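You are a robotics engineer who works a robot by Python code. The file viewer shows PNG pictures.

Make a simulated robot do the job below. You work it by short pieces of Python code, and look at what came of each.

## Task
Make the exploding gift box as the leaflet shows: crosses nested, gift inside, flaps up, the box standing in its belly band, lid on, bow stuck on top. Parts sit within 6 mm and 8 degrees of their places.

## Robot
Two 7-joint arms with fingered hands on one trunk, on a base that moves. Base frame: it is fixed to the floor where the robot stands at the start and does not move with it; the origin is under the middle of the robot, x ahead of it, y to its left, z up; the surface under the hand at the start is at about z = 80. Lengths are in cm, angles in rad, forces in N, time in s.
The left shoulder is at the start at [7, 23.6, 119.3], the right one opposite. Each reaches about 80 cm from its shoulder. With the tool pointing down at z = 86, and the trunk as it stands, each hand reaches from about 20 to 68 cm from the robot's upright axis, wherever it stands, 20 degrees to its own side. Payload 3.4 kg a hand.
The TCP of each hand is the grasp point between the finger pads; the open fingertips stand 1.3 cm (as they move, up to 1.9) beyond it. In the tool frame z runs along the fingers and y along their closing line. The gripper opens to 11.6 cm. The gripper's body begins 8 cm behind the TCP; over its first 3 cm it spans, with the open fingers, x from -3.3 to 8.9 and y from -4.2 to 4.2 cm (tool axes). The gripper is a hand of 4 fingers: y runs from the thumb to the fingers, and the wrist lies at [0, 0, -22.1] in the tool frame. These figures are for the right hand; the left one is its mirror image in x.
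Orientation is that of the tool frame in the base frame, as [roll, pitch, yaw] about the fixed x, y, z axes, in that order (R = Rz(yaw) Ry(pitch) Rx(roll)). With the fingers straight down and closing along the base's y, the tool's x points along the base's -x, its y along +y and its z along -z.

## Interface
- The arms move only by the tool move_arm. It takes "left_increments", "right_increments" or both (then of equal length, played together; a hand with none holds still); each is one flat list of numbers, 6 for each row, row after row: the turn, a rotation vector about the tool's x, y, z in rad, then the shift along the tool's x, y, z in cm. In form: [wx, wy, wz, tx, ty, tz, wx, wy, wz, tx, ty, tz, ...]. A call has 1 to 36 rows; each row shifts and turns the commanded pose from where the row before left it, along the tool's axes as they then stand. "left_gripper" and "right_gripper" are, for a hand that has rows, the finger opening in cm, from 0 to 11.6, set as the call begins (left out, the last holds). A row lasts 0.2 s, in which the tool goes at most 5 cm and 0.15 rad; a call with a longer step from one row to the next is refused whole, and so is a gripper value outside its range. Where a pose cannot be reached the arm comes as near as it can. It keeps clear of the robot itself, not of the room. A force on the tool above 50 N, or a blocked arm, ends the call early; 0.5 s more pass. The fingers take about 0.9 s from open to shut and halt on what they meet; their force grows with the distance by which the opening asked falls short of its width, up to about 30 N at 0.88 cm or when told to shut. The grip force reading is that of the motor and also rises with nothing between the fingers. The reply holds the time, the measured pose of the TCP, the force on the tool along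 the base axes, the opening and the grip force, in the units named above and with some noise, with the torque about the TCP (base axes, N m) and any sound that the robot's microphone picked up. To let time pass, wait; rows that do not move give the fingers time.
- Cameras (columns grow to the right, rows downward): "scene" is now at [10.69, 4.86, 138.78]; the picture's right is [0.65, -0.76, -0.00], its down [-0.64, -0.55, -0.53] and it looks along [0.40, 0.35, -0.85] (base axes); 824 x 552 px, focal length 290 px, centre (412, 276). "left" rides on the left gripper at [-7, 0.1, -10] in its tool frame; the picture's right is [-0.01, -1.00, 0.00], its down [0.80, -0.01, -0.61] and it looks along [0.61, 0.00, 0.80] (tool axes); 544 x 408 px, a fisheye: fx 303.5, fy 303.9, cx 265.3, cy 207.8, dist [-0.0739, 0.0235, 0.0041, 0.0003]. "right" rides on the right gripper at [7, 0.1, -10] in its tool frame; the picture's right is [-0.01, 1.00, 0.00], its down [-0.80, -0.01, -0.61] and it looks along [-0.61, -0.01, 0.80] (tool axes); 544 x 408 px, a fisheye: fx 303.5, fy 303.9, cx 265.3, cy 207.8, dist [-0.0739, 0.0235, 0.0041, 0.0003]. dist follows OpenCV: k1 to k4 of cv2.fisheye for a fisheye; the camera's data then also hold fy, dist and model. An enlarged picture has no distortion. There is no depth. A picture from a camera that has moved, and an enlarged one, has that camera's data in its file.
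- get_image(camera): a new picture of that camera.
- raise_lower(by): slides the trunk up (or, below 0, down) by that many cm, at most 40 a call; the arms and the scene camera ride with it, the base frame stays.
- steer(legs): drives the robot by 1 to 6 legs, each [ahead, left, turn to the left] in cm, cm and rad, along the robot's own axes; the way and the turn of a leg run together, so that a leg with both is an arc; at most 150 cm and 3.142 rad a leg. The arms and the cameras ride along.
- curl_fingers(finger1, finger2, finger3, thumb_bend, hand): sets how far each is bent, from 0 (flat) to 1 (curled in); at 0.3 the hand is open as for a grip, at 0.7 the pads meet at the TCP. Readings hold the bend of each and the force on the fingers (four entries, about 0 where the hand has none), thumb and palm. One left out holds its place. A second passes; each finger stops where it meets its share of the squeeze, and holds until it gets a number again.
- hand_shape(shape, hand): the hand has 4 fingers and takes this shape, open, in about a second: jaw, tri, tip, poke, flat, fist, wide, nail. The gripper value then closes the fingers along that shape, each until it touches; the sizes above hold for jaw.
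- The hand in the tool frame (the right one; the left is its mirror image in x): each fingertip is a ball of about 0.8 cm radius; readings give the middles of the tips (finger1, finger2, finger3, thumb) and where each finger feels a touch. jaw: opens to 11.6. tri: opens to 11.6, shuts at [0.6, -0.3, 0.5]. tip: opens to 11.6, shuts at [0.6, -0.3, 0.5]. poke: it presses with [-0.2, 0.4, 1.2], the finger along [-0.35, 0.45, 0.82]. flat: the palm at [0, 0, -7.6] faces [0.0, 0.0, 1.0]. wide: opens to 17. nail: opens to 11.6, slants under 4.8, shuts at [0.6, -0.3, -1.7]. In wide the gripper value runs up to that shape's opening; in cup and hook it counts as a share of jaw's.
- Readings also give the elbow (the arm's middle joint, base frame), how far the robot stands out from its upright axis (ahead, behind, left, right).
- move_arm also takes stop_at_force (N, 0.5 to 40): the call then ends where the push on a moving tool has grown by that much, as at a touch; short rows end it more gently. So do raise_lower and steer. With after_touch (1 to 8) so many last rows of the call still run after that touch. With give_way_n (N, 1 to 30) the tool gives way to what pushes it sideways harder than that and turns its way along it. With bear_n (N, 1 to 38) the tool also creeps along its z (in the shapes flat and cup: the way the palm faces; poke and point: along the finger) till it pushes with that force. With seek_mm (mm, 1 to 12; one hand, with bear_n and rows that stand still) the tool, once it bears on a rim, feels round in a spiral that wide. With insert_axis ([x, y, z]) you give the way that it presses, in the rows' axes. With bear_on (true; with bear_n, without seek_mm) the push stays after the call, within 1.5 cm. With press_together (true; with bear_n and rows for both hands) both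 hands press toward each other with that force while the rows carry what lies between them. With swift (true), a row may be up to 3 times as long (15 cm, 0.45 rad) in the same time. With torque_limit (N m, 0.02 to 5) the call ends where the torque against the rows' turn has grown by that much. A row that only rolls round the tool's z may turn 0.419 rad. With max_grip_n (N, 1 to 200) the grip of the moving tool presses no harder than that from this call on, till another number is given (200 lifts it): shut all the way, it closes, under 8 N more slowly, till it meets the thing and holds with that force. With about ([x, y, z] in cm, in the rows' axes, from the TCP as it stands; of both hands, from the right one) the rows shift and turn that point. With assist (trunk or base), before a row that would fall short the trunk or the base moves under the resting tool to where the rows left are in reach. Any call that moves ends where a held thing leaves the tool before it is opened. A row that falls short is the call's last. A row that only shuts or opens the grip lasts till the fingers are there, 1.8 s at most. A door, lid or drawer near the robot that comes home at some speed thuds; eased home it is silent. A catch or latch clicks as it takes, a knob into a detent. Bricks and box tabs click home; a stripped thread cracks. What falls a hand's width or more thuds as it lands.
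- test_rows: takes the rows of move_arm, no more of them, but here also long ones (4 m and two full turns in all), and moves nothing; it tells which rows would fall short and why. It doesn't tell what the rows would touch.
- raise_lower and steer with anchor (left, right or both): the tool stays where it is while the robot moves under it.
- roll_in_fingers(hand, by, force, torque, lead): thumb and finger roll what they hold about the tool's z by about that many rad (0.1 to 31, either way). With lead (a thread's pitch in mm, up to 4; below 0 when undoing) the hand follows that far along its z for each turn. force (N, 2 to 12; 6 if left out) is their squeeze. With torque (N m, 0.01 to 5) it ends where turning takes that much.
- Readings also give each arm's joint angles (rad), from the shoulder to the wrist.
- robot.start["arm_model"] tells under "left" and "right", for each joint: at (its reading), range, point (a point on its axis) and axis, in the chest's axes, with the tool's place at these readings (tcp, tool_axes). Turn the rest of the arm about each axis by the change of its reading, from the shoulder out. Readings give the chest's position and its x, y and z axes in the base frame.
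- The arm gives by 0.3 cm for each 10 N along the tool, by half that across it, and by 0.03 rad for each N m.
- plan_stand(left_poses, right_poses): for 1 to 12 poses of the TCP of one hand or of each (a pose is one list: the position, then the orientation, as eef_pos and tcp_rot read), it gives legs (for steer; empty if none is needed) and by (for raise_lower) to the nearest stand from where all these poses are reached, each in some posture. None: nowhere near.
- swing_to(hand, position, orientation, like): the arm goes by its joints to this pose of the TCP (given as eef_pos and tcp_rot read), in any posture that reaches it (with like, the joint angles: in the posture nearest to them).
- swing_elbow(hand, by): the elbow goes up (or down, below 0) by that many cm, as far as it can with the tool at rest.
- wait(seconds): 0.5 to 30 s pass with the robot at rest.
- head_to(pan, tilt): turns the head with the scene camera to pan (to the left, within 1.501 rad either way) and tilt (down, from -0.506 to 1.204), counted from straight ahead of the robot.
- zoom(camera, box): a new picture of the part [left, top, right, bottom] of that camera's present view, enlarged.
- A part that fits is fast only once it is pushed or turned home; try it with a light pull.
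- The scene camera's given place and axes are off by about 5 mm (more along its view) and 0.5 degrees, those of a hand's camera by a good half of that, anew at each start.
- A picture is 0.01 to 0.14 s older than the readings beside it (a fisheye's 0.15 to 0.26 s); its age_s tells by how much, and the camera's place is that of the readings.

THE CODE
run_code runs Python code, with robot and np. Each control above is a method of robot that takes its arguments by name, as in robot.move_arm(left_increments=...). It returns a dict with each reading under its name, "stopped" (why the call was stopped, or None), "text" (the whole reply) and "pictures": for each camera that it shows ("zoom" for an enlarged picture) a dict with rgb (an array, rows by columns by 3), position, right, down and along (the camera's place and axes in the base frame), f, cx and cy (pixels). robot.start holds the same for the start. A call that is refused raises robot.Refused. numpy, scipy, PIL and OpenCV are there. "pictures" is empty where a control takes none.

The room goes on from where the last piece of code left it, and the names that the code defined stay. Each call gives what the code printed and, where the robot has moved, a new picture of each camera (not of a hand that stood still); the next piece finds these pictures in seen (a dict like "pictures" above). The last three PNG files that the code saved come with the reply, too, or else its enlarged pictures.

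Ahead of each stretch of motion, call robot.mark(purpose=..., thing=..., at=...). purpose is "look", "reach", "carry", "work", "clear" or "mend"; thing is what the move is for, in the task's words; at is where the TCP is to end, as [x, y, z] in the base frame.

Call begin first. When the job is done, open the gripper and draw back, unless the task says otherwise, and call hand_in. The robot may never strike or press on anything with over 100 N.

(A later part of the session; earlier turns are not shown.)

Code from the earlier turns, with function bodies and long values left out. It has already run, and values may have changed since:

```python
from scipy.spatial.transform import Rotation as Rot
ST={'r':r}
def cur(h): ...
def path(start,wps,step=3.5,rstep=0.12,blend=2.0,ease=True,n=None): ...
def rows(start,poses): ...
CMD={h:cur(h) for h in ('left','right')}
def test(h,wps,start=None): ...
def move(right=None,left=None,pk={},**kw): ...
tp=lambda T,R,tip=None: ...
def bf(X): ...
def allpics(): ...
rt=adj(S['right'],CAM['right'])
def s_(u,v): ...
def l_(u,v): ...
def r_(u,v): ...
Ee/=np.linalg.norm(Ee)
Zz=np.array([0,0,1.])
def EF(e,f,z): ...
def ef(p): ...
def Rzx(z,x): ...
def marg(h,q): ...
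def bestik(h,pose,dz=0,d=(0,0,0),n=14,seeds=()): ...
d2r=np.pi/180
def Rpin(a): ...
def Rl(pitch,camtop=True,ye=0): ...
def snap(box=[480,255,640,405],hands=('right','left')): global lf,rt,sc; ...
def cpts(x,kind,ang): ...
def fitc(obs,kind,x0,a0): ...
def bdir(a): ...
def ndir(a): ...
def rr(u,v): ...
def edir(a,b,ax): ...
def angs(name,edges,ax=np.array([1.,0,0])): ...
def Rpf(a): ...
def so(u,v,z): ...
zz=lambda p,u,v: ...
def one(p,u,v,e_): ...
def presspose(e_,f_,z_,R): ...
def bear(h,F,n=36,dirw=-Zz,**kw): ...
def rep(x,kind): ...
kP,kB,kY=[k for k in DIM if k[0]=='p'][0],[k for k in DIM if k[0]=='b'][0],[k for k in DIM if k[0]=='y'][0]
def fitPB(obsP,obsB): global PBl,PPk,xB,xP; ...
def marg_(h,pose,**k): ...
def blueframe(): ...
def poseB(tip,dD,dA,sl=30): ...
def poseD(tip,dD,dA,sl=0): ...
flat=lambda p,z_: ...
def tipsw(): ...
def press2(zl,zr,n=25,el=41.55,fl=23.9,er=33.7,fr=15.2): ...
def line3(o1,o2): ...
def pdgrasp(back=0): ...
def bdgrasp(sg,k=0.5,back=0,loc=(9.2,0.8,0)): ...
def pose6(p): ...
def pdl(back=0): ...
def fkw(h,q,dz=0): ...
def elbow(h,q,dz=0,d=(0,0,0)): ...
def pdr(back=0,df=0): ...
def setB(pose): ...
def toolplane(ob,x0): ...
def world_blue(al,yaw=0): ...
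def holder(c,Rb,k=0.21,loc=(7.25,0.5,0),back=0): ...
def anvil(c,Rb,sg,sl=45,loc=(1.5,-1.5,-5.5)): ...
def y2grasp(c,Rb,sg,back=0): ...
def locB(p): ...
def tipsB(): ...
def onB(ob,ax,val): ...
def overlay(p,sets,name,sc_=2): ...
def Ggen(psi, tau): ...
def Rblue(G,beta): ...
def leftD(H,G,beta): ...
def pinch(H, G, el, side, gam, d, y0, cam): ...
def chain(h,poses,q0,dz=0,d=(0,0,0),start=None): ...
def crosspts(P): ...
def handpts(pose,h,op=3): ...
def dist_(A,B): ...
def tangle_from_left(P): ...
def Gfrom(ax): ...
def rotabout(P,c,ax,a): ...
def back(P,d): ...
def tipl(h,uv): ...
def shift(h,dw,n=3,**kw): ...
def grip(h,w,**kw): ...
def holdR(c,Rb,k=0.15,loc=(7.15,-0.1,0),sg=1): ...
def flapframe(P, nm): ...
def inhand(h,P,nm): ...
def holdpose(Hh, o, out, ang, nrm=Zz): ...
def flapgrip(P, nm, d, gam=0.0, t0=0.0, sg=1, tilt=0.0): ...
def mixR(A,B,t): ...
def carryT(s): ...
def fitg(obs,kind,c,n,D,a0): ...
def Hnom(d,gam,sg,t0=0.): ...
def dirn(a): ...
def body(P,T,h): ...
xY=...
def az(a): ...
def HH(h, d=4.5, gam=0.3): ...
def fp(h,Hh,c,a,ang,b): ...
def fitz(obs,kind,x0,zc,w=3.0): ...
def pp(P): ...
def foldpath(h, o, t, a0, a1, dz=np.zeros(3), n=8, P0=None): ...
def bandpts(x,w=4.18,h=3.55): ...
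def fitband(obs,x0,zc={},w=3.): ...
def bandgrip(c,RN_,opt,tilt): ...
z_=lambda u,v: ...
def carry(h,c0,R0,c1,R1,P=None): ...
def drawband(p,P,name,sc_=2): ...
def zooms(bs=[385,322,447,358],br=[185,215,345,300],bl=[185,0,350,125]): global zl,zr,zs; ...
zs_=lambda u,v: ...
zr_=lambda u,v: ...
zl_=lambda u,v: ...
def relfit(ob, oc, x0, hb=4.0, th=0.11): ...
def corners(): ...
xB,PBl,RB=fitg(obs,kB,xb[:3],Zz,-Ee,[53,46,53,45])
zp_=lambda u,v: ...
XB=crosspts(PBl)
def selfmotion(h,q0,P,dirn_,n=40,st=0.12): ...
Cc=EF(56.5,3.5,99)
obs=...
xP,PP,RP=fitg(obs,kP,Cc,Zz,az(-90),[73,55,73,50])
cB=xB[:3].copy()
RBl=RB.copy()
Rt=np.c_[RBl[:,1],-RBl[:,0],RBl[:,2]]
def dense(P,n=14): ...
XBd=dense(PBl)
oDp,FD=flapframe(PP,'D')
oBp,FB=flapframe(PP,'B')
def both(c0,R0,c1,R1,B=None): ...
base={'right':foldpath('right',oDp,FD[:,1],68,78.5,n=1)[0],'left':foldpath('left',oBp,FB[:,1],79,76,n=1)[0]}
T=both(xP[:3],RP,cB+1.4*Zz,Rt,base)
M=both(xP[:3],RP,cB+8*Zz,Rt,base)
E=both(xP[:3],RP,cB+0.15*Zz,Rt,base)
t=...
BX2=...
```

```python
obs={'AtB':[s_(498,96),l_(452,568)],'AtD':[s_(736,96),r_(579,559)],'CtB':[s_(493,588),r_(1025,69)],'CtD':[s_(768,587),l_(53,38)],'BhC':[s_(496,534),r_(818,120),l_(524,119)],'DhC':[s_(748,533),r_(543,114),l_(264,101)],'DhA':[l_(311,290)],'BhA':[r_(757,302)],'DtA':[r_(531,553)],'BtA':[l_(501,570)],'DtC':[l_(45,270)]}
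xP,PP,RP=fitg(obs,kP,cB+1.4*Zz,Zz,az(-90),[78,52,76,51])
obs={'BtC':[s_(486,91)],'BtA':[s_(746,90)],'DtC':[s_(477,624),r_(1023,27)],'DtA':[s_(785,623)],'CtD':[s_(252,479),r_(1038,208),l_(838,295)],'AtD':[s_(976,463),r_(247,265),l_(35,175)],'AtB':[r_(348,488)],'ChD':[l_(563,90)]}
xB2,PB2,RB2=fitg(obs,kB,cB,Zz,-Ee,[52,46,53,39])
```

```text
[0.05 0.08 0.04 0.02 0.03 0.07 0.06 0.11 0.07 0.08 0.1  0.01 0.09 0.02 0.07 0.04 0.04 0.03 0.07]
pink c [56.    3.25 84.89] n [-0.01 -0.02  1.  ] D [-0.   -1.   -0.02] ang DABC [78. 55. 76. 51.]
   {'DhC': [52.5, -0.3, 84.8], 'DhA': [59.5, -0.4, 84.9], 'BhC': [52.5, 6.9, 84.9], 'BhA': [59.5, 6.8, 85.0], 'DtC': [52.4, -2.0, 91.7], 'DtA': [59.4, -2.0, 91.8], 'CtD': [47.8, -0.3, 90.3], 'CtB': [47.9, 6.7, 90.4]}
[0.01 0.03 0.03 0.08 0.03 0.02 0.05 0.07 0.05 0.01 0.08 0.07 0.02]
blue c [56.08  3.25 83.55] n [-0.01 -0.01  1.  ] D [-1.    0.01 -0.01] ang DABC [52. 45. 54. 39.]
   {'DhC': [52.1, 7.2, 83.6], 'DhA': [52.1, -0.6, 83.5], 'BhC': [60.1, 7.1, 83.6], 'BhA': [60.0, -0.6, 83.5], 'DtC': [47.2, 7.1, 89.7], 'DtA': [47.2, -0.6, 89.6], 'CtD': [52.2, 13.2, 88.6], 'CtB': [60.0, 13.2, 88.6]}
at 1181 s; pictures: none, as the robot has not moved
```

```python
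d=EF(0.06,0,-1.15)
E={h:(CMD[h][0]+d,CMD[h][1]) for h in CMD}
WW={}
for h,nm,a0 in (('right','D',78),('left','B',76)):
    o,F=flapframe(PP,nm);o=o+d;out=F[:,0]-Zz*F[2,0];out/=np.linalg.norm(out);d0=(E[h][0]-o)@F[:,0]
    pos=lambda dd,a:o+dd*(np.cos(a*d2r)*out+np.sin(a*d2r)*Zz)
    WW[h]=[(E[h][0]+pos(d0+k,a)-pos(d0,a0),E[h][1]) for k,a in ((0.8,a0-4),(1.7,a0-9),(2.7,a0-13),(3.7,a0-15),(6.5,a0-12))]
    print(h,[round(dist_(handpts(P,h,0.8),XBd),2) for P in [E[h]]+WW[h]])
robot.mark(purpose='carry',thing='pink cross (into the blue one)',at=list(map(float,E['right'][0])))
r=move(right=[E['right']],left=[E['left']],pk=dict(n=5),stop_at_force=4)
S=snap(BX2)
```

```text
right [0.11, 0.4, 0.39, 0.28, 0.31, 2.75]
left [0.56, 0.99, 0.99, 0.99, 1.13, 3.23]
t 1182.4 stopped None
right pos [53.66, 16.51, 88.21] rot [2.945, 0.32, -2.878] F [-0.5, -0.2, -0.5] T [0.02, -0.01, 0.09] w 0.0 gf 14.2 ff [10.2, 14.2, 12.9, 0.1, 11.6, 0.0]
   tips [[1.92, 0.65, 0.39], [-1.86, 0.57, 0.34], [-1.87, -0.54, 0.43], [1.78, -0.4, 0.45]] q [1.147, 0.574, -1.527, 1.705, 0.951, -1.134, -0.347] elbow [41.79, -18.84, 114.16]
left pos [50.56, 25.71, 88.45] rot [2.849, -0.298, 0.446] F [1.2, -0.2, -0.2] T [0.01, -0.01, 0.08] w 0.0 gf 14.1 ff [17.2, 9.0, 10.3, 0.0, 15.9, 0.0]
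   tips [[-1.91, 0.51, 0.41], [1.87, 0.76, 0.4], [1.9, -0.4, 0.36], [-1.79, -0.44, 0.42]] q [0.681, 0.428, -0.969, 1.707, -2.471, 1.36, 2.621] elbow [16.62, 45.23, 104.9]
  + left_touch : [[-1.81, 0.15, 0.3], [1.92, 0.28, 0.42], [1.8, 0.21, 0.45], [-1.8, -0.04, 0.41]]
  + right_touch : [[1.87, 0.2, 0.41], [-1.83, 0.14, 0.43], [-1.92, 0.04, 0.43], [1.83, 0.17, 0.35]]
  + left joints allow a turn about the tool's z of : [6.283, -0.698]
  + right joints allow a turn about the tool's z of : [4.189, -2.967]
at 1182 s; pictures: scene, right, left, scene.png, right.png, left.png
```

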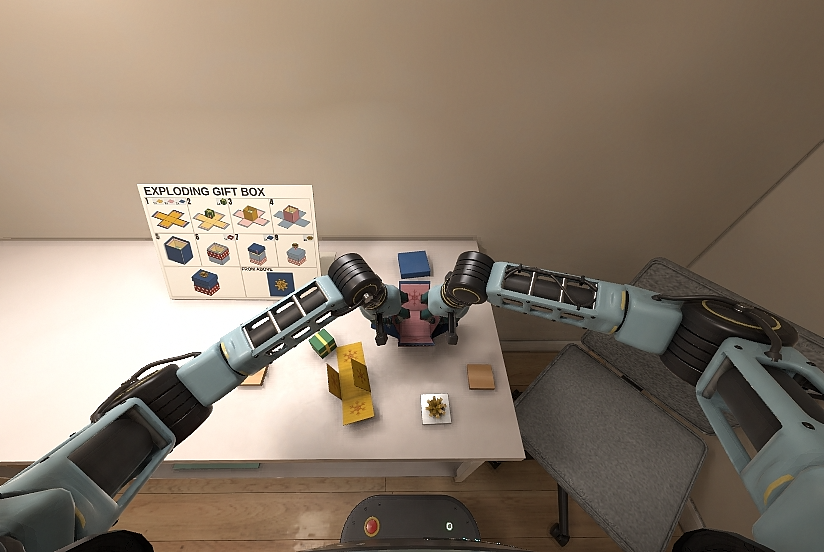

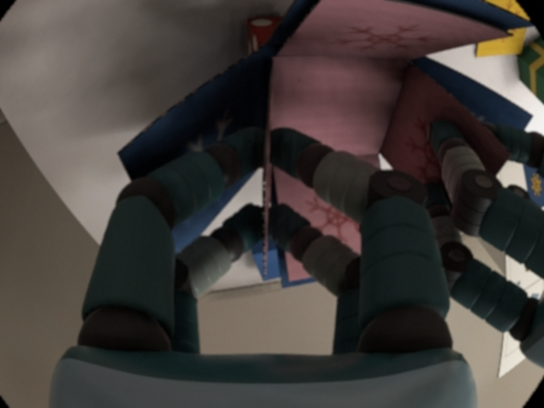

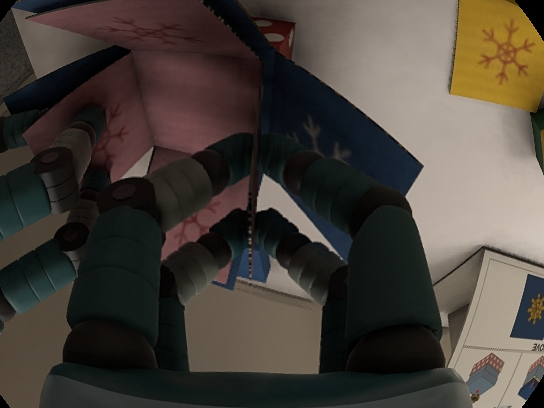

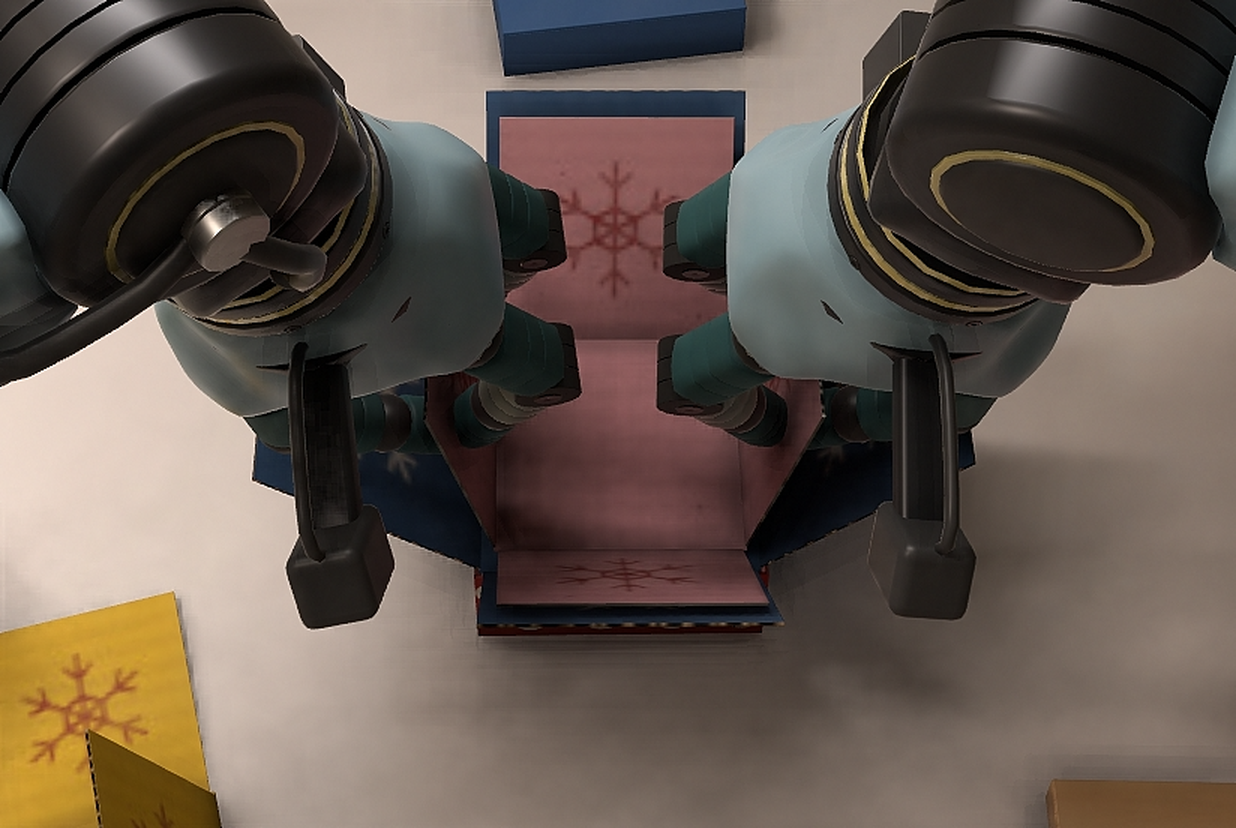

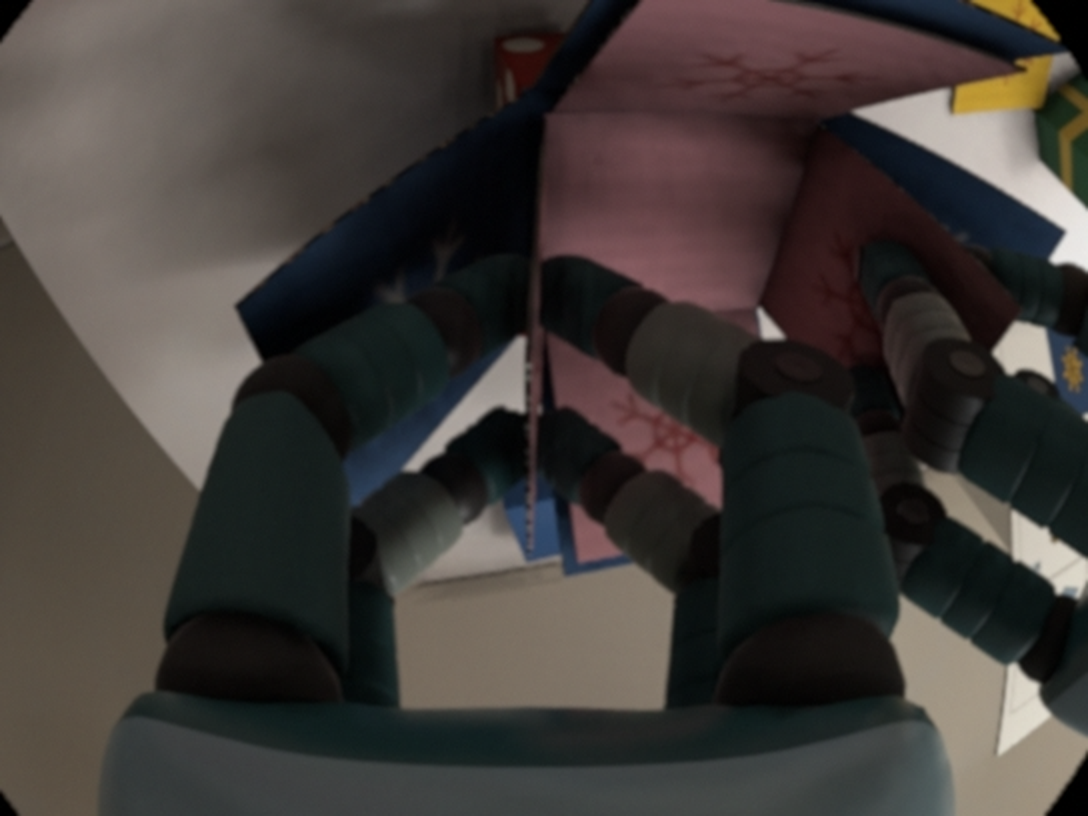

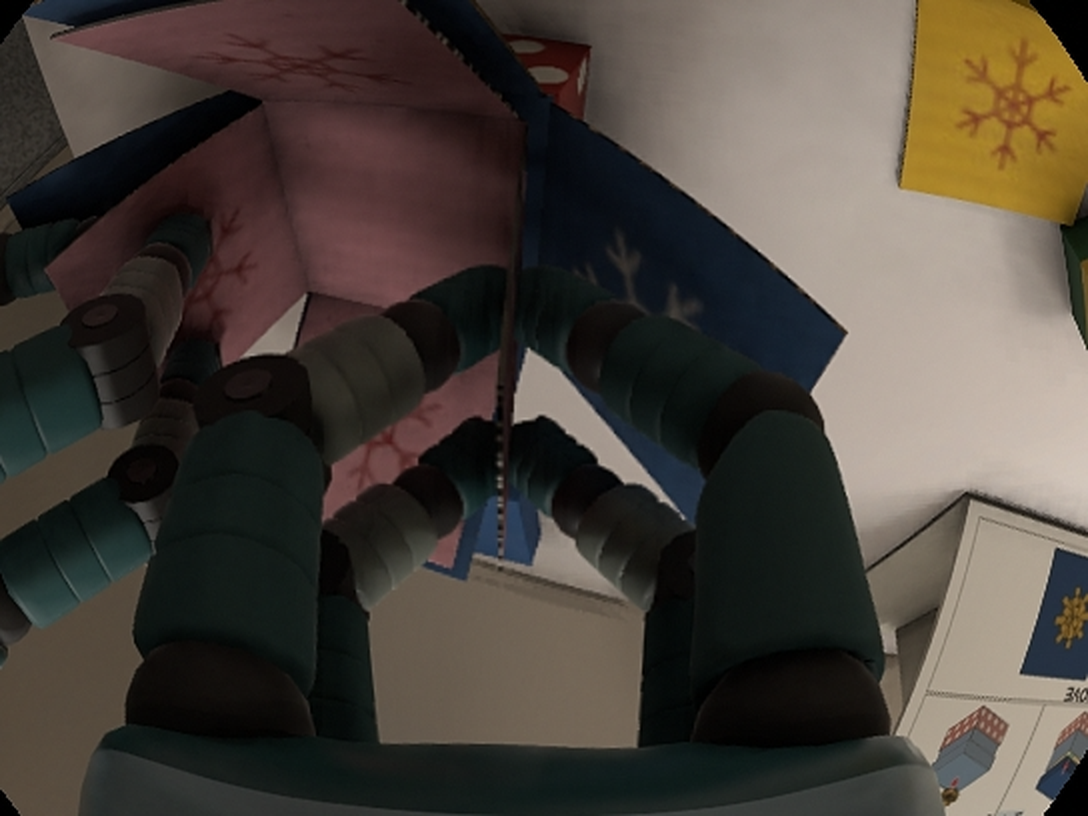

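```python
robot.mark(purpose='clear',thing='pink cross',at=list(map(float,WW['right'][-1][0])))
r=robot.move_arm(right_increments=[0.]*6,left_increments=[0.]*6,right_gripper=0.8,left_gripper=0.8);ST['r']=r;print(r['right_grip_width'],r['left_grip_width'],r['right_finger forces'],r['left_finger forces'])
r=move(right=WW['right'],left=WW['left'],pk=dict(step=0.6,blend=0.5))
S=snap(BX2)
```

```text
0.78 0.66 [0.1, 0.0, 0.1, 0.0, 0.1, 0.1] [0.1, 0.0, 0.1, 0.1, 0.0, 0.0]
t 1186.9 stopped None
right pos [54.71, 13.17, 93.74] rot [2.943, 0.32, -2.879] F [0.9, -0.1, 0.4] T [-0.02, 0.01, 0.01] w 0.82 gf 0.1 ff [0.1, 0.0, 0.0, 0.0, 0.0, 0.1]
   tips [[1.96, 1.07, 0.52], [-1.94, 1.16, 0.33], [-1.8, -1.14, 0.4], [1.95, -1.1, 0.49]] q [1.243, 0.714, -1.484, 1.843, 1.073, -1.206, -0.391] elbow [41.77, -22.15, 117.12]
left pos [49.18, 29.21, 93.91] rot [2.849, -0.298, 0.444] F [-0.6, -0.8, 0.2] T [0.0, -0.01, -0.02] w 0.77 gf 0.1 ff [0.0, 0.0, 0.0, 0.0, 0.0, 0.1]
   tips [[-1.9, 1.16, 0.43], [1.9, 1.24, 0.54], [1.86, -1.23, 0.53], [-1.76, -1.2, 0.37]] q [0.714, 0.545, -0.871, 1.859, -2.351, 1.477, 2.602] elbow [15.85, 48.32, 106.94]
  + left joints allow a turn about the tool's z of : [5.934, -0.873]
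  + right joints allow a turn about the tool's z of : [4.189, -2.618]
at 1187 s; pictures: scene, right, left, scene.png, right.png, left.png
```

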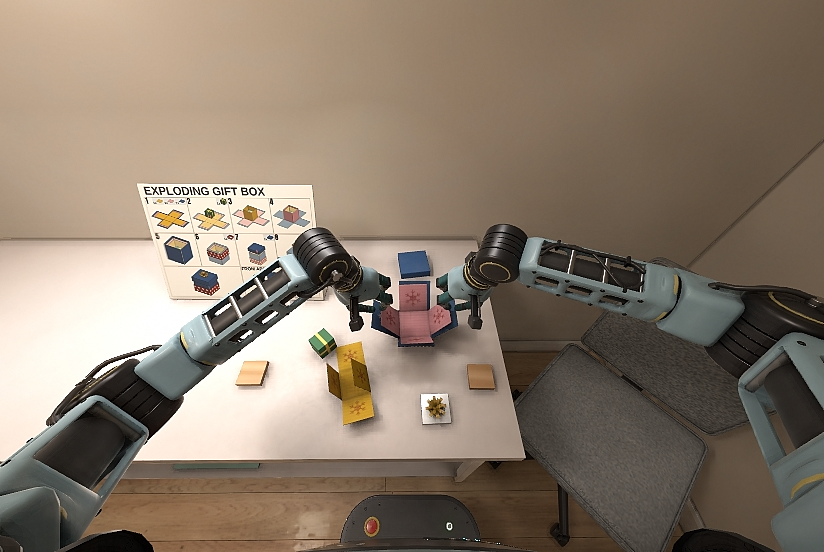

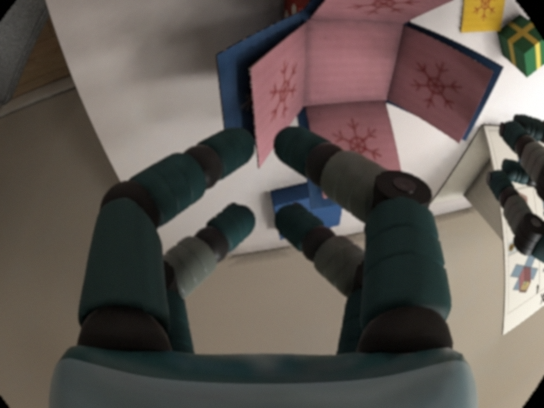

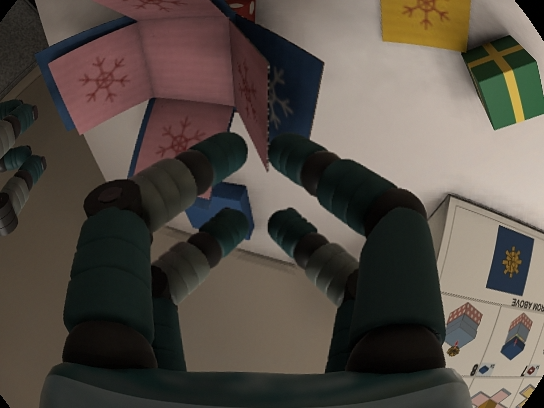

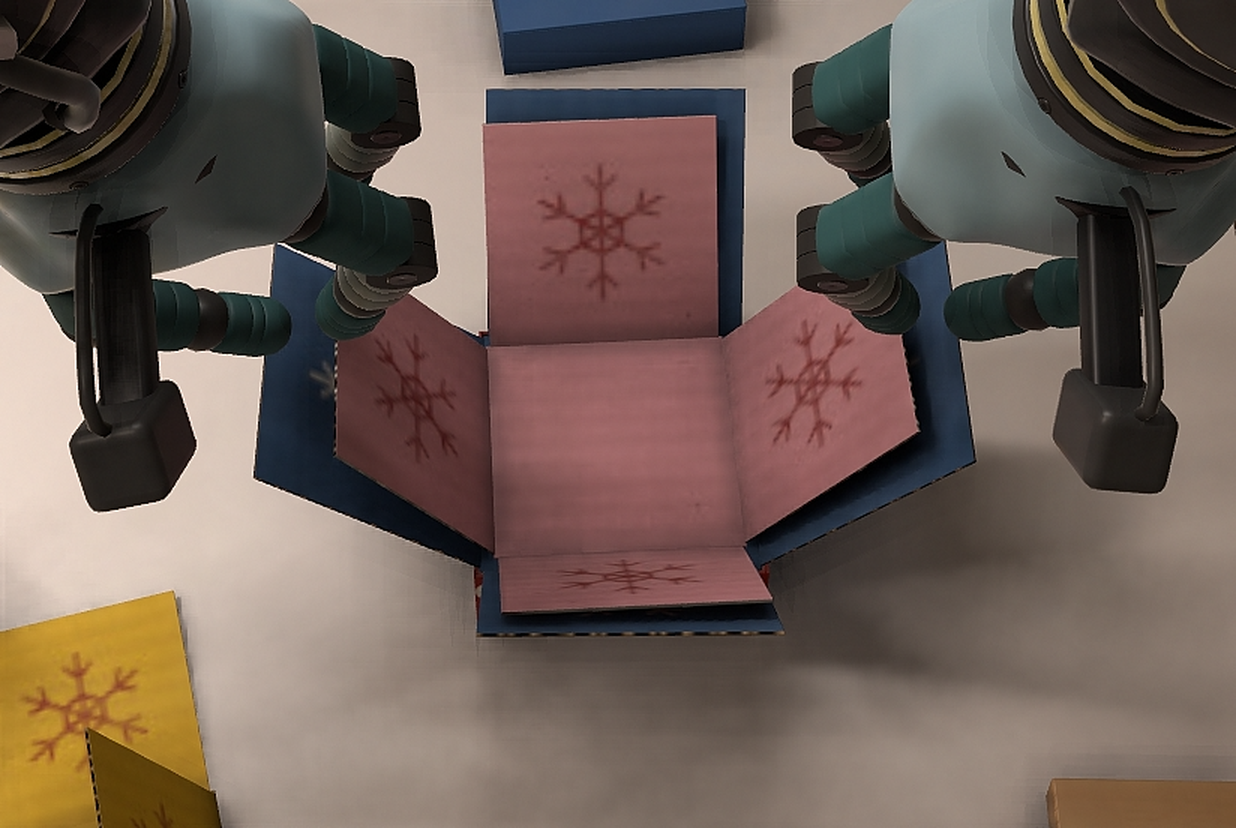

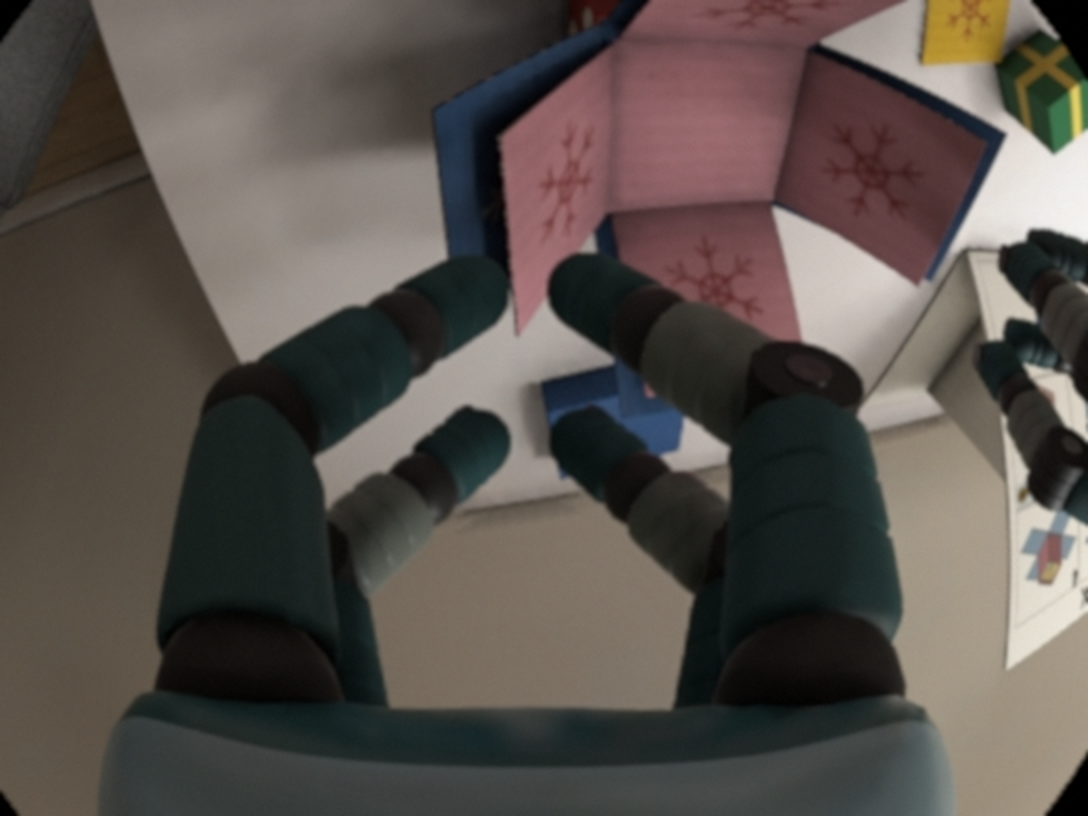

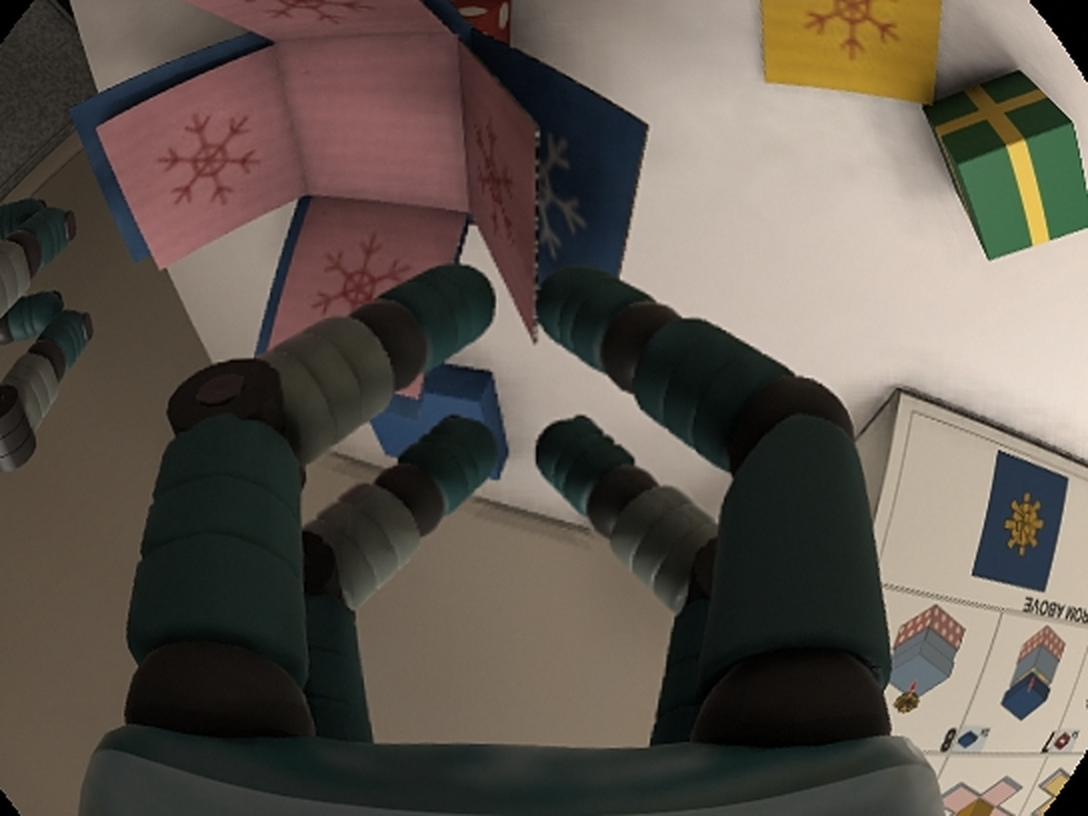

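```python
obs={'AtB':[s_(483,124),l_(419,398)],'AtD':[s_(716,115)],'AhB':[s_(489,346),l_(468,213),r_(773,203)],'AhD':[s_(720,337),l_(311,197),r_(614,214)],'CtB':[s_(502,613)],'CtD':[s_(773,601)],'ChB':[s_(499,556)],'ChD':[s_(744,546),l_(274,42)],'DtA':[r_(518,337),l_(161,270)],'BtA':[l_(536,344),r_(920,285)],'DtC':[s_(919,431),l_(96,125),r_(500,134)],'BtC':[s_(334,455),r_(987,140),l_(538,125)]}
xP,PP,RP=fitg(obs,kP,cB+0.1*Zz,Zz,az(-90),[58,52,58,51])
obs={'BtC':[s_(485,89)],'BtA':[s_(746,89)],'DtC':[s_(476,634)],'DtA':[s_(785,632)],'CtD':[s_(253,478),r_(1005,134),l_(649,125)],'CtB':[s_(274,245)],'AtD':[s_(976,461),r_(433,109),l_(70,107)],'AtB':[l_(141,263)]}
xB,PBl,RB=fitg(obs,kB,cB,Zz,-Ee,[50,46,53,39])
print('pink in blue',RB.T@(xP[:3]-xB[:3]),np.degrees(Rot.from_matrix(Rt.T@RP).as_rotvec()))
S=snap([290,315,400,435],hands=())
```

```text
[0.02 0.2  0.01 0.04 0.09 0.21 0.05 0.07 0.16 0.02 0.03 0.06 0.04 0.08 0.11 0.13 0.13 0.01 0.06 0.16 0.06 0.05 0.01 0.07]
pink c [56.16  3.37 83.69] n [-0.01 -0.01  1.  ] D [ 0.04 -1.   -0.01] ang DABC [52. 56. 54. 50.]
   {'DhC': [52.8, -0.4, 83.6], 'DhA': [59.8, -0.1, 83.7], 'BhC': [52.5, 6.8, 83.7], 'BhA': [59.5, 7.1, 83.7], 'DtC': [53.0, -4.8, 89.2], 'DtA': [59.9, -4.5, 89.2], 'CtD': [48.1, -0.5, 89.0], 'CtB': [47.8, 6.5, 89.1]}
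[0.04 0.1  0.06 0.02 0.04 0.08 0.1  0.01 0.02 0.05 0.13 0.12]
blue c [56.09  3.26 83.43] n [ 0.   -0.01  1.  ] D [-1.    0.01  0.01] ang DABC [49. 46. 51. 40.]
   {'DhC': [52.1, 7.2, 83.5], 'DhA': [52.1, -0.6, 83.4], 'BhC': [60.1, 7.1, 83.5], 'BhA': [60.1, -0.6, 83.4], 'DtC': [47.1, 7.1, 89.5], 'DtA': [47.0, -0.6, 89.4], 'CtD': [52.3, 13.2, 88.6], 'CtB': [60.0, 13.2, 88.5]}
pink in blue [-0.07 -0.11  0.25] [ 0.16 -0.05  2.77]
at 1187 s; pictures: scene.png
```

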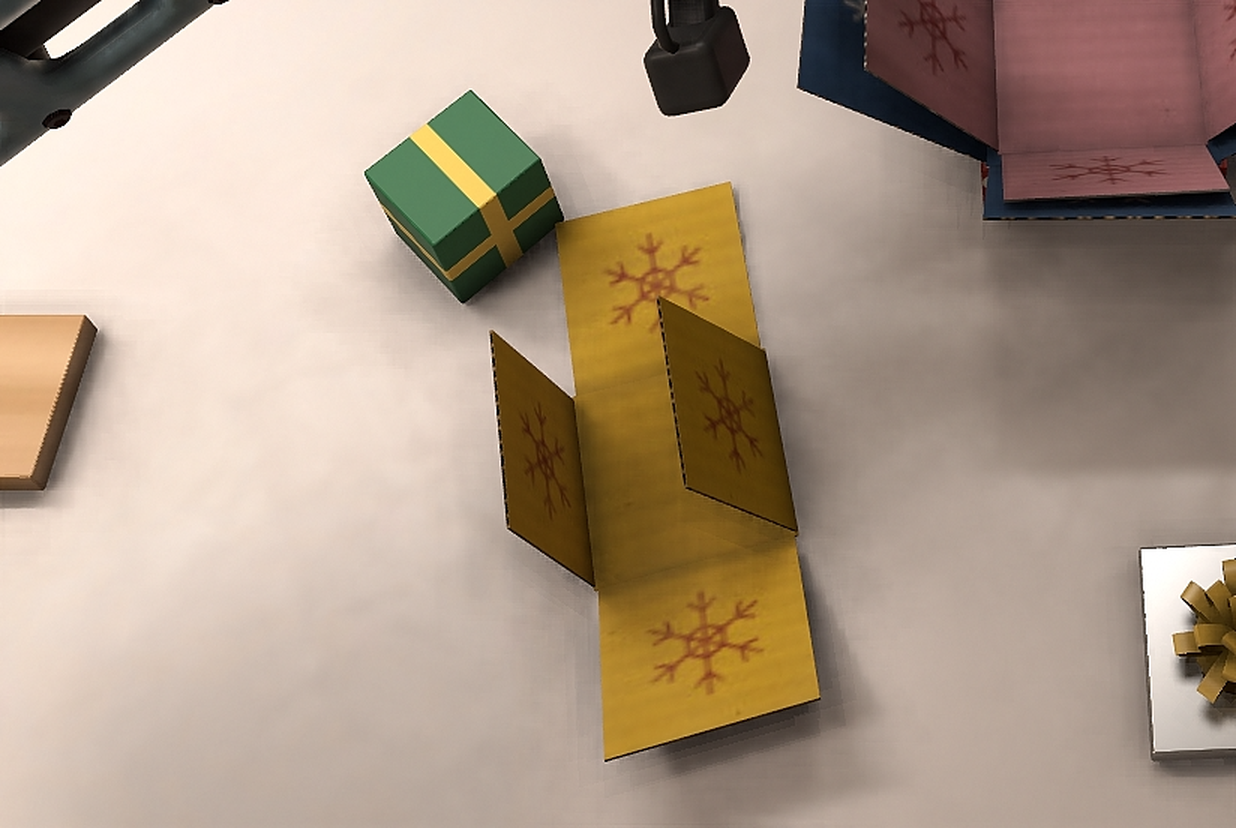

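```python
obs={'CtD':[s_(555,224)],'CtB':[s_(731,181)],'DtC':[s_(491,331)],'DtA':[s_(507,528)],'DhC':[s_(575,398)],'DhA':[s_(595,588)],'BtC':[s_(659,297)],'BtA':[s_(685,487)],'BhC':[s_(765,349)],'BhA':[s_(798,532)],'AtD':[s_(605,761)],'AtB':[s_(821,699)]}
xY,PY,RY=fitz(obs,kY,xY,{'DhC':80.14,'DhA':80.14,'BhC':80.14,'BhA':80.14})
oB,FB=flapframe(PY,'B');outB=-RY[:,0];XYd=dense(PY)
qR=ST['r']['right_joint angles'];qL=ST['r']['left_joint angles']
C2=EF(59,6,99)
for gam in (0.0,0.15,0.3):
    HrY=HH('right',5.3,gam);G=holdpose(HrY,oB,outB,105*d2r);G0=back(G,6)
    H1=fp('right',HrY,C2,-135,100,3.2);H2=fp('right',HrY,C2,-135,60,3.2);H3=fp('right',HrY,C2,-135,22,3.2)
    LA=fp('left',HH('left',5.4),C2,135,22,3.2)
    print(gam,[ (c[0],c[1]) for c in chain('right',[(EF(52,5,98),mixR(CMD['right'][1],G[1],.5)),G0,G,(G[0]+8*Zz,G[1]),H1,H2,H3],qR,start=cur('right'))])
    print('   ',[round(dist_(handpts(H,'right',0),handpts(LA,'left',3)),1) for H in (H1,H2,H3)], dist_(handpts(G,'right',2.8),XYd))
XPd=dense(PP)
for d_ in (5.2,5.6):
  for a in (72,75,78):
    Ra=fp('right',HH('right',d_),cB+0.2*Zz,-90,a,3.2);La=fp('left',HH('left',d_),cB+0.2*Zz,90,a,3.2)
    print(d_,a,round(dist_(handpts(Ra,'right',.8),handpts(La,'left',.8)),2),round(dist_(handpts(Ra,'right',0),XPd),2),round(dist_(handpts(La,'left',0),XPd),2),round(dist_(handpts(Ra,'right',0),XBd),2))
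```

```text
0.09 0.02
yellow c [43.34 17.13 80.14] n [-0.  0.  1.] D [-0.24  0.97 -0.  ] ang DABC [ 77.  25. 115.   2.]
   {'DhC': [45.6, 21.0, 80.1], 'DhA': [39.6, 19.5, 80.1], 'BhC': [47.1, 14.8, 80.1], 'BhA': [41.1, 13.3, 80.1], 'DtC': [45.2, 22.4, 86.4], 'DtA': [39.2, 20.8, 86.4], 'CtD': [51.9, 22.5, 80.4], 'CtB': [53.4, 16.5, 80.4]}
0.0 [(0.43, 0.0), (0.05, 0.0), (0.07, 0.0), (0.12, 0.0), (0.3, 0.0), (0.59, 0.0), (0.31, 0.0)]
    [3.1, 4.1, 5.8] 0.4361238670330976
0.15 [(0.45, 0.0), (0.12, 0.0), (0.13, 0.0), (0.17, 0.0), (0.3, 0.0), (0.54, 0.0), (0.26, 0.0)]
    [3.1, 4.1, 5.1] 0.3575467133485448
0.3 [(0.48, 0.0), (0.16, 0.0), (0.18, 0.0), (0.21, 0.0), (0.25, 0.0), (0.51, 0.0), (0.23, 0.0)]
    [2.1, 3.9, 3.3] 0.3194175724293966
5.2 72 1.96 -0.41 -0.79 0.17
5.2 75 1.04 -0.04 -0.46 0.56
5.2 78 0.12 0.33 -0.09 0.98
5.6 72 2.21 -0.08 -0.4 0.52
5.6 75 1.25 0.24 -0.15 0.89
5.6 78 0.29 0.6 0.18 1.29
at 1187 s; pictures: none, as the robot has not moved
```

```python
HrY=HH('right',5.3,0.2);HlY=HH('left',5.6)
G=holdpose(HrY,oB,outB,103*d2r);G0=back(G,6)
LW=(EF(51,36,100),fp('left',HlY,C2,105,12,3.2)[1]);PL=CMD['left']
WL=[(EF(55,20,99),mixR(PL[1],LW[1],0.35)),LW];WR=[(EF(54,-1,98.5),mixR(CMD['right'][1],G[1],.25)),(EF(47,10,97),mixR(CMD['right'][1],G[1],.8)),G0]
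LA=fp('left',HlY,C2,135,22,3.2)
print(chain('left',WL+[back(LA,6.5),LA],qL,start=cur('left')));print(chain('right',WR+[G],qR,start=cur('right')))
pr=path(CMD['right'],WR);pl=path(CMD['left'],WL);n=max(len(pr),len(pl));pr=path(CMD['right'],WR,n=n);pl=path(CMD['left'],WL,n=n)
X=(np.vstack([XPd[0],XBd[0],XYd[0]]),np.zeros(len(XPd[0])*3))
print(min(dist_(handpts(a,'right',2.8),handpts(b,'left',3)) for a,b in zip(pr,pl)),min(dist_(handpts(a,'right',2.8),X) for a in pr),min(dist_(handpts(a,'left',3),X) for a in pl))
t=robot.test_rows(right_increments=rows(CMD['right'],pr+[G]),left_increments=rows(CMD['left'],pl+[pl[-1]]));print(t['text'][:200])
```

```text
[(0.47, 0.0, [0.38, 0.9, -0.45, 2.04, -1.94, 1.15, 2.46]), (0.76, 0.0, [-0.26, 0.65, 0.42, 1.72, -1.12, 1.24, 1.7]), (0.03, 2.7, [-0.47, -0.11, -0.17, 2.48, -2.81, 0.9, 2.53]), (0.03, 0.6, [-0.37, -0.37, -0.14, 2.34, -2.83, 0.96, 2.3])]
[(0.59, 0.0, [1.36, 0.55, -1.48, 1.84, 1.14, -1.42, -0.35]), (0.35, 0.0, [1.39, 0.07, -1.59, 1.66, 1.13, -1.65, -0.22]), (0.18, 0.0, [1.29, -0.22, -1.72, 1.42, 1.08, -1.64, -0.19]), (0.19, 0.0, [1.21, -0.22, -1.8, 1.31, 1.01, -1.52, -0.23])]
8.136528054958449 3.3898865514951773 3.8026083322621185
every row is in reach
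left fingertips at the last pose, as now bent (base frame): [[36.0, 48.5, 101.0], [38.5, 51.4, 101.2], [38.2, 51.8, 98.8], [35.8, 49.0, 98.6]]
right fingertips at the last pose,
at 1187 s; pictures: scene
```

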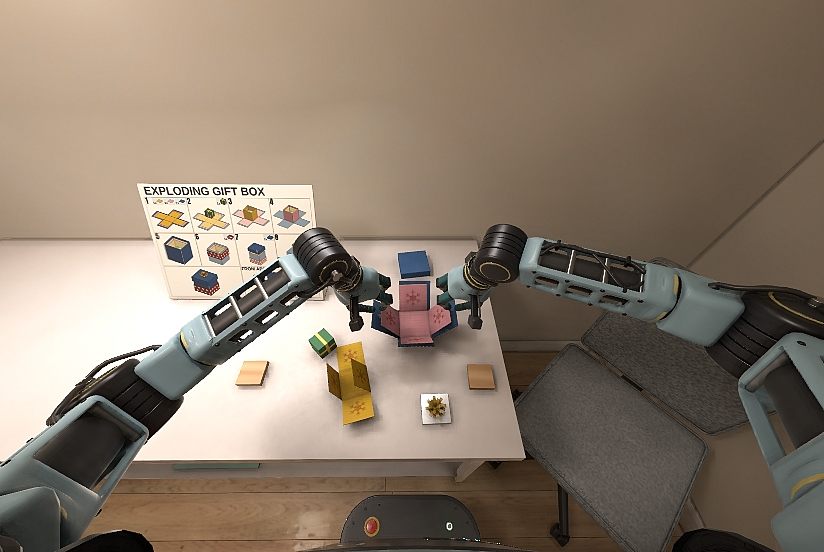

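```python
robot.mark(purpose='reach',thing='yellow cross (leaning flap)',at=list(map(float,G0[0])))
move(right=WR,left=WL,right_gripper=2.8,left_gripper=3.5)
S=snap([280,290,460,440],hands=('right',));overlay(rt,[(PY,'red')],'right.png')
```

```text
t 1190.5 stopped None
right pos [34.89, 29.05, 91.28] rot [-2.913, 0.196, -2.53] F [0.4, -0.2, 0.7] T [0.01, -0.01, 0.02] w 2.96 gf 0.0 ff [0.0, 0.1, 0.1, 0.0, 0.0, 0.0]
   tips [[1.93, 2.26, 0.36], [-1.89, 2.24, 0.44], [-1.86, -2.17, 0.36], [1.9, -2.2, 0.42]] q [1.29, -0.209, -1.707, 1.442, 1.072, -1.653, -0.171] elbow [38.15, 1.93, 116.33]
left pos [36.84, 50.43, 100.06] rot [1.769, -0.063, 0.884] F [0.9, -0.3, -0.5] T [0.01, 0.0, 0.0] w 3.56 gf 0.0 ff [0.0, 0.0, 0.0, 0.0, 0.0, 0.1]
   tips [[-1.9, 2.67, 0.5], [1.93, 2.54, 0.5], [1.86, -2.66, 0.42], [-1.75, -2.57, 0.43]] q [-0.37, 0.826, 0.342, 1.745, -0.923, 1.084, 1.613] elbow [-7.32, 49.88, 106.49]
  + left joints allow a turn about the tool's z of : [4.712, -2.094]
  + right joints allow a turn about the tool's z of : [3.491, -2.793]
at 1191 s; pictures: scene, right, left, scene.png, right.png
```

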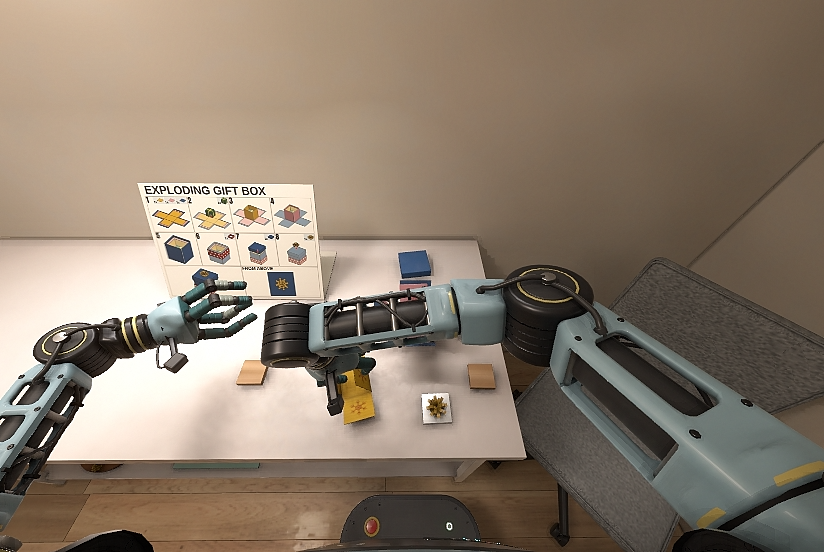

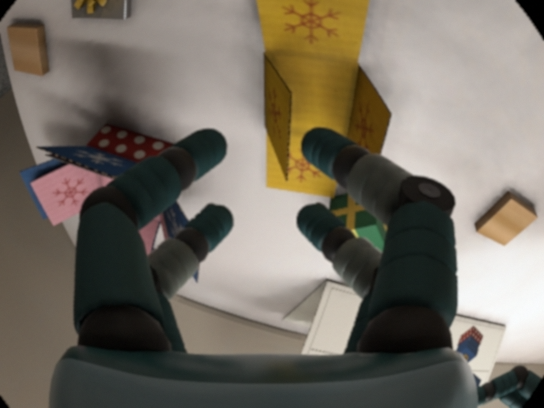

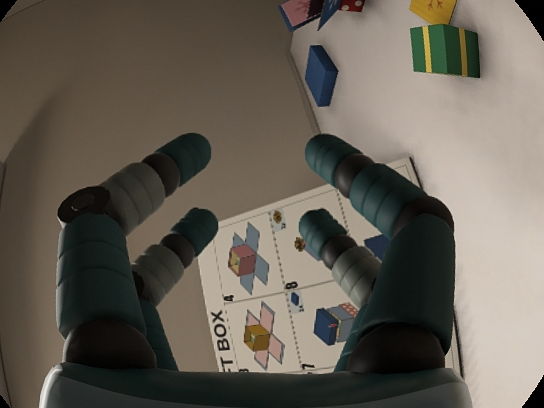

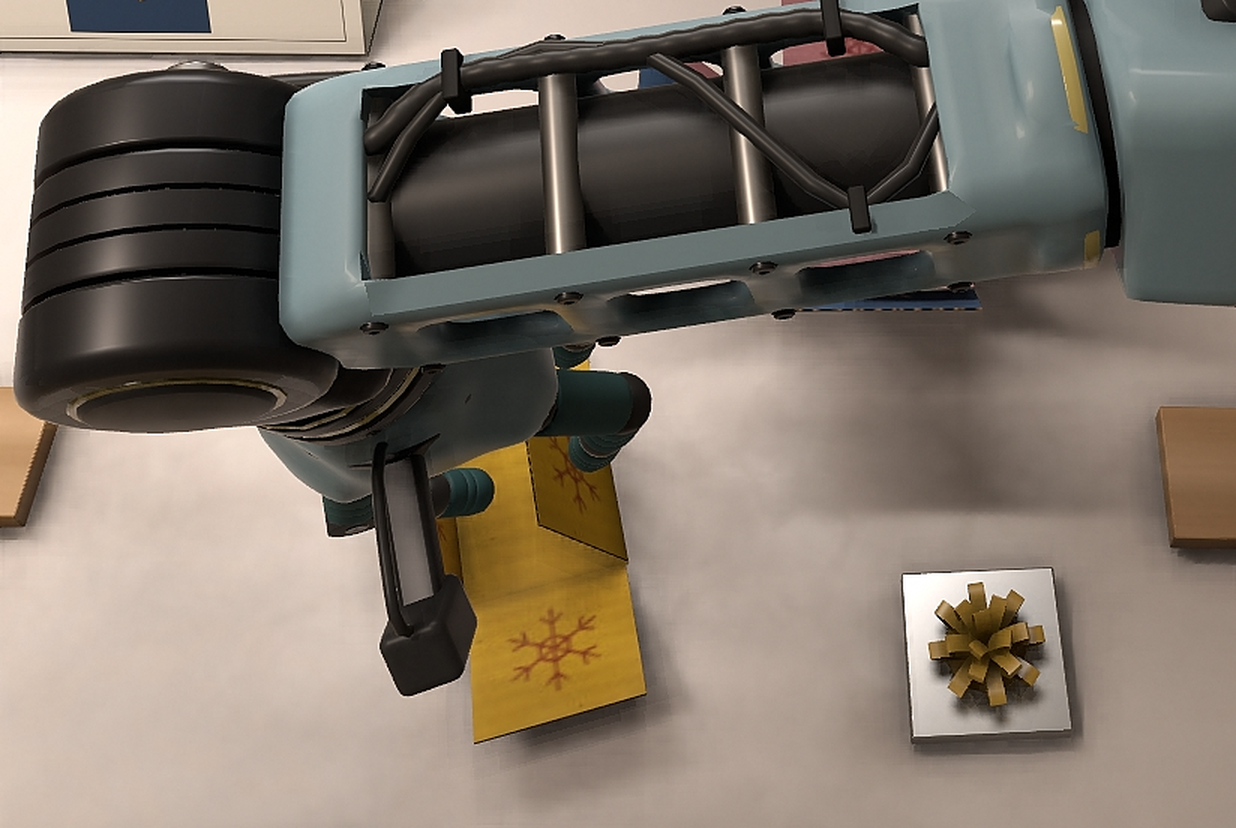

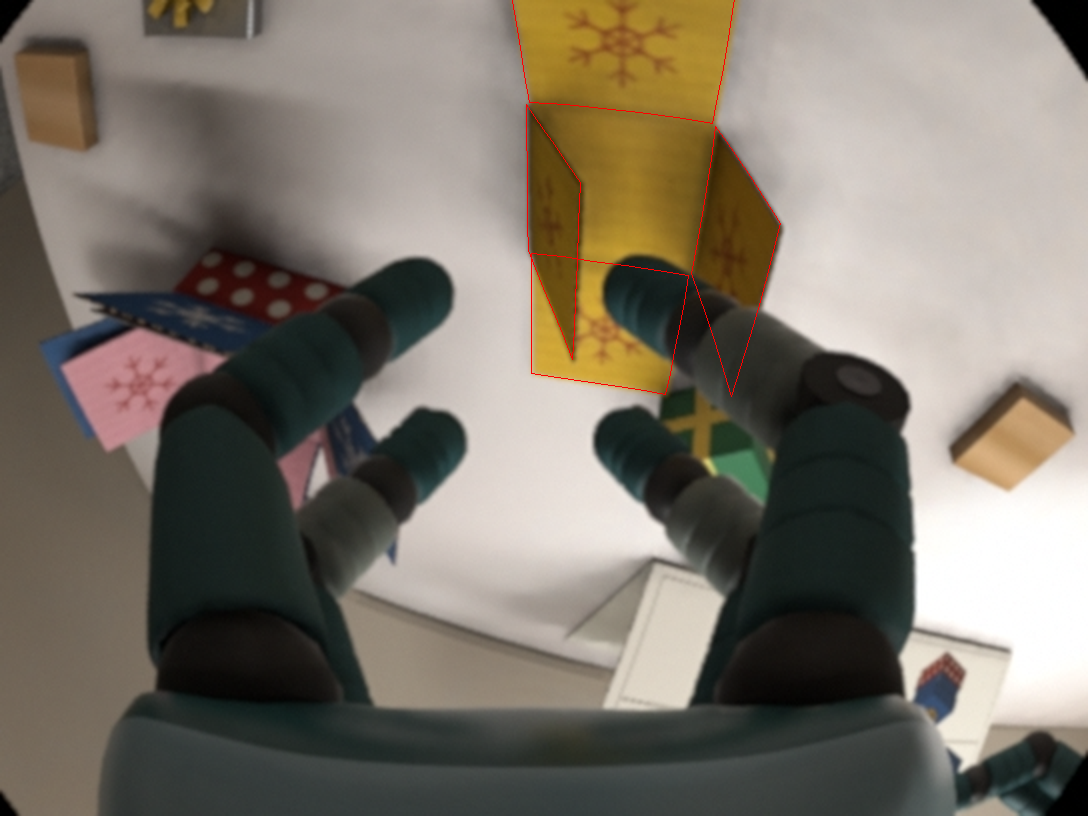

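```python
y=G[1][:,1]
robot.mark(purpose='reach',thing='yellow cross (leaning flap)',at=list(map(float,G[0])))
move(right=[(back(G,2.8)[0]+0.6*y,G[1]),(G[0]+0.25*y,G[1])],pk=dict(step=2.0,blend=1.0))
r=grip('right',0,max_grip_n=14);print(r['right_fingertips'])
S=snap([280,290,460,440],hands=('right',))
```

```text
t 1191.9 stopped None
right pos [36.34, 28.84, 85.34] rot [-2.913, 0.196, -2.53] F [0.1, 0.2, -1.3] T [0.02, 0.0, 0.01] w 2.96 gf 0.0 ff [0.0, 0.0, 0.0, 0.1, 0.0, 0.0]
   tips [[1.93, 2.26, 0.36], [-1.89, 2.24, 0.44], [-1.86, -2.17, 0.36], [1.9, -2.2, 0.42]] q [1.199, -0.216, -1.791, 1.316, 1.0, -1.531, -0.222] elbow [37.02, 1.72, 113.99]
  + right joints allow a turn about the tool's z of : [3.491, -2.793]
right w 0.01 [4.3, 4.0, 3.8, 0.1, 4.6, 0.1] F [0.8, -0.5, 0.7] None
[[2.0, 0.97, 0.36], [-1.96, 0.68, 0.47], [-1.86, -0.59, 0.49], [1.76, -0.35, 0.4]]
at 1194 s; pictures: scene, right, scene.png, right.png
```

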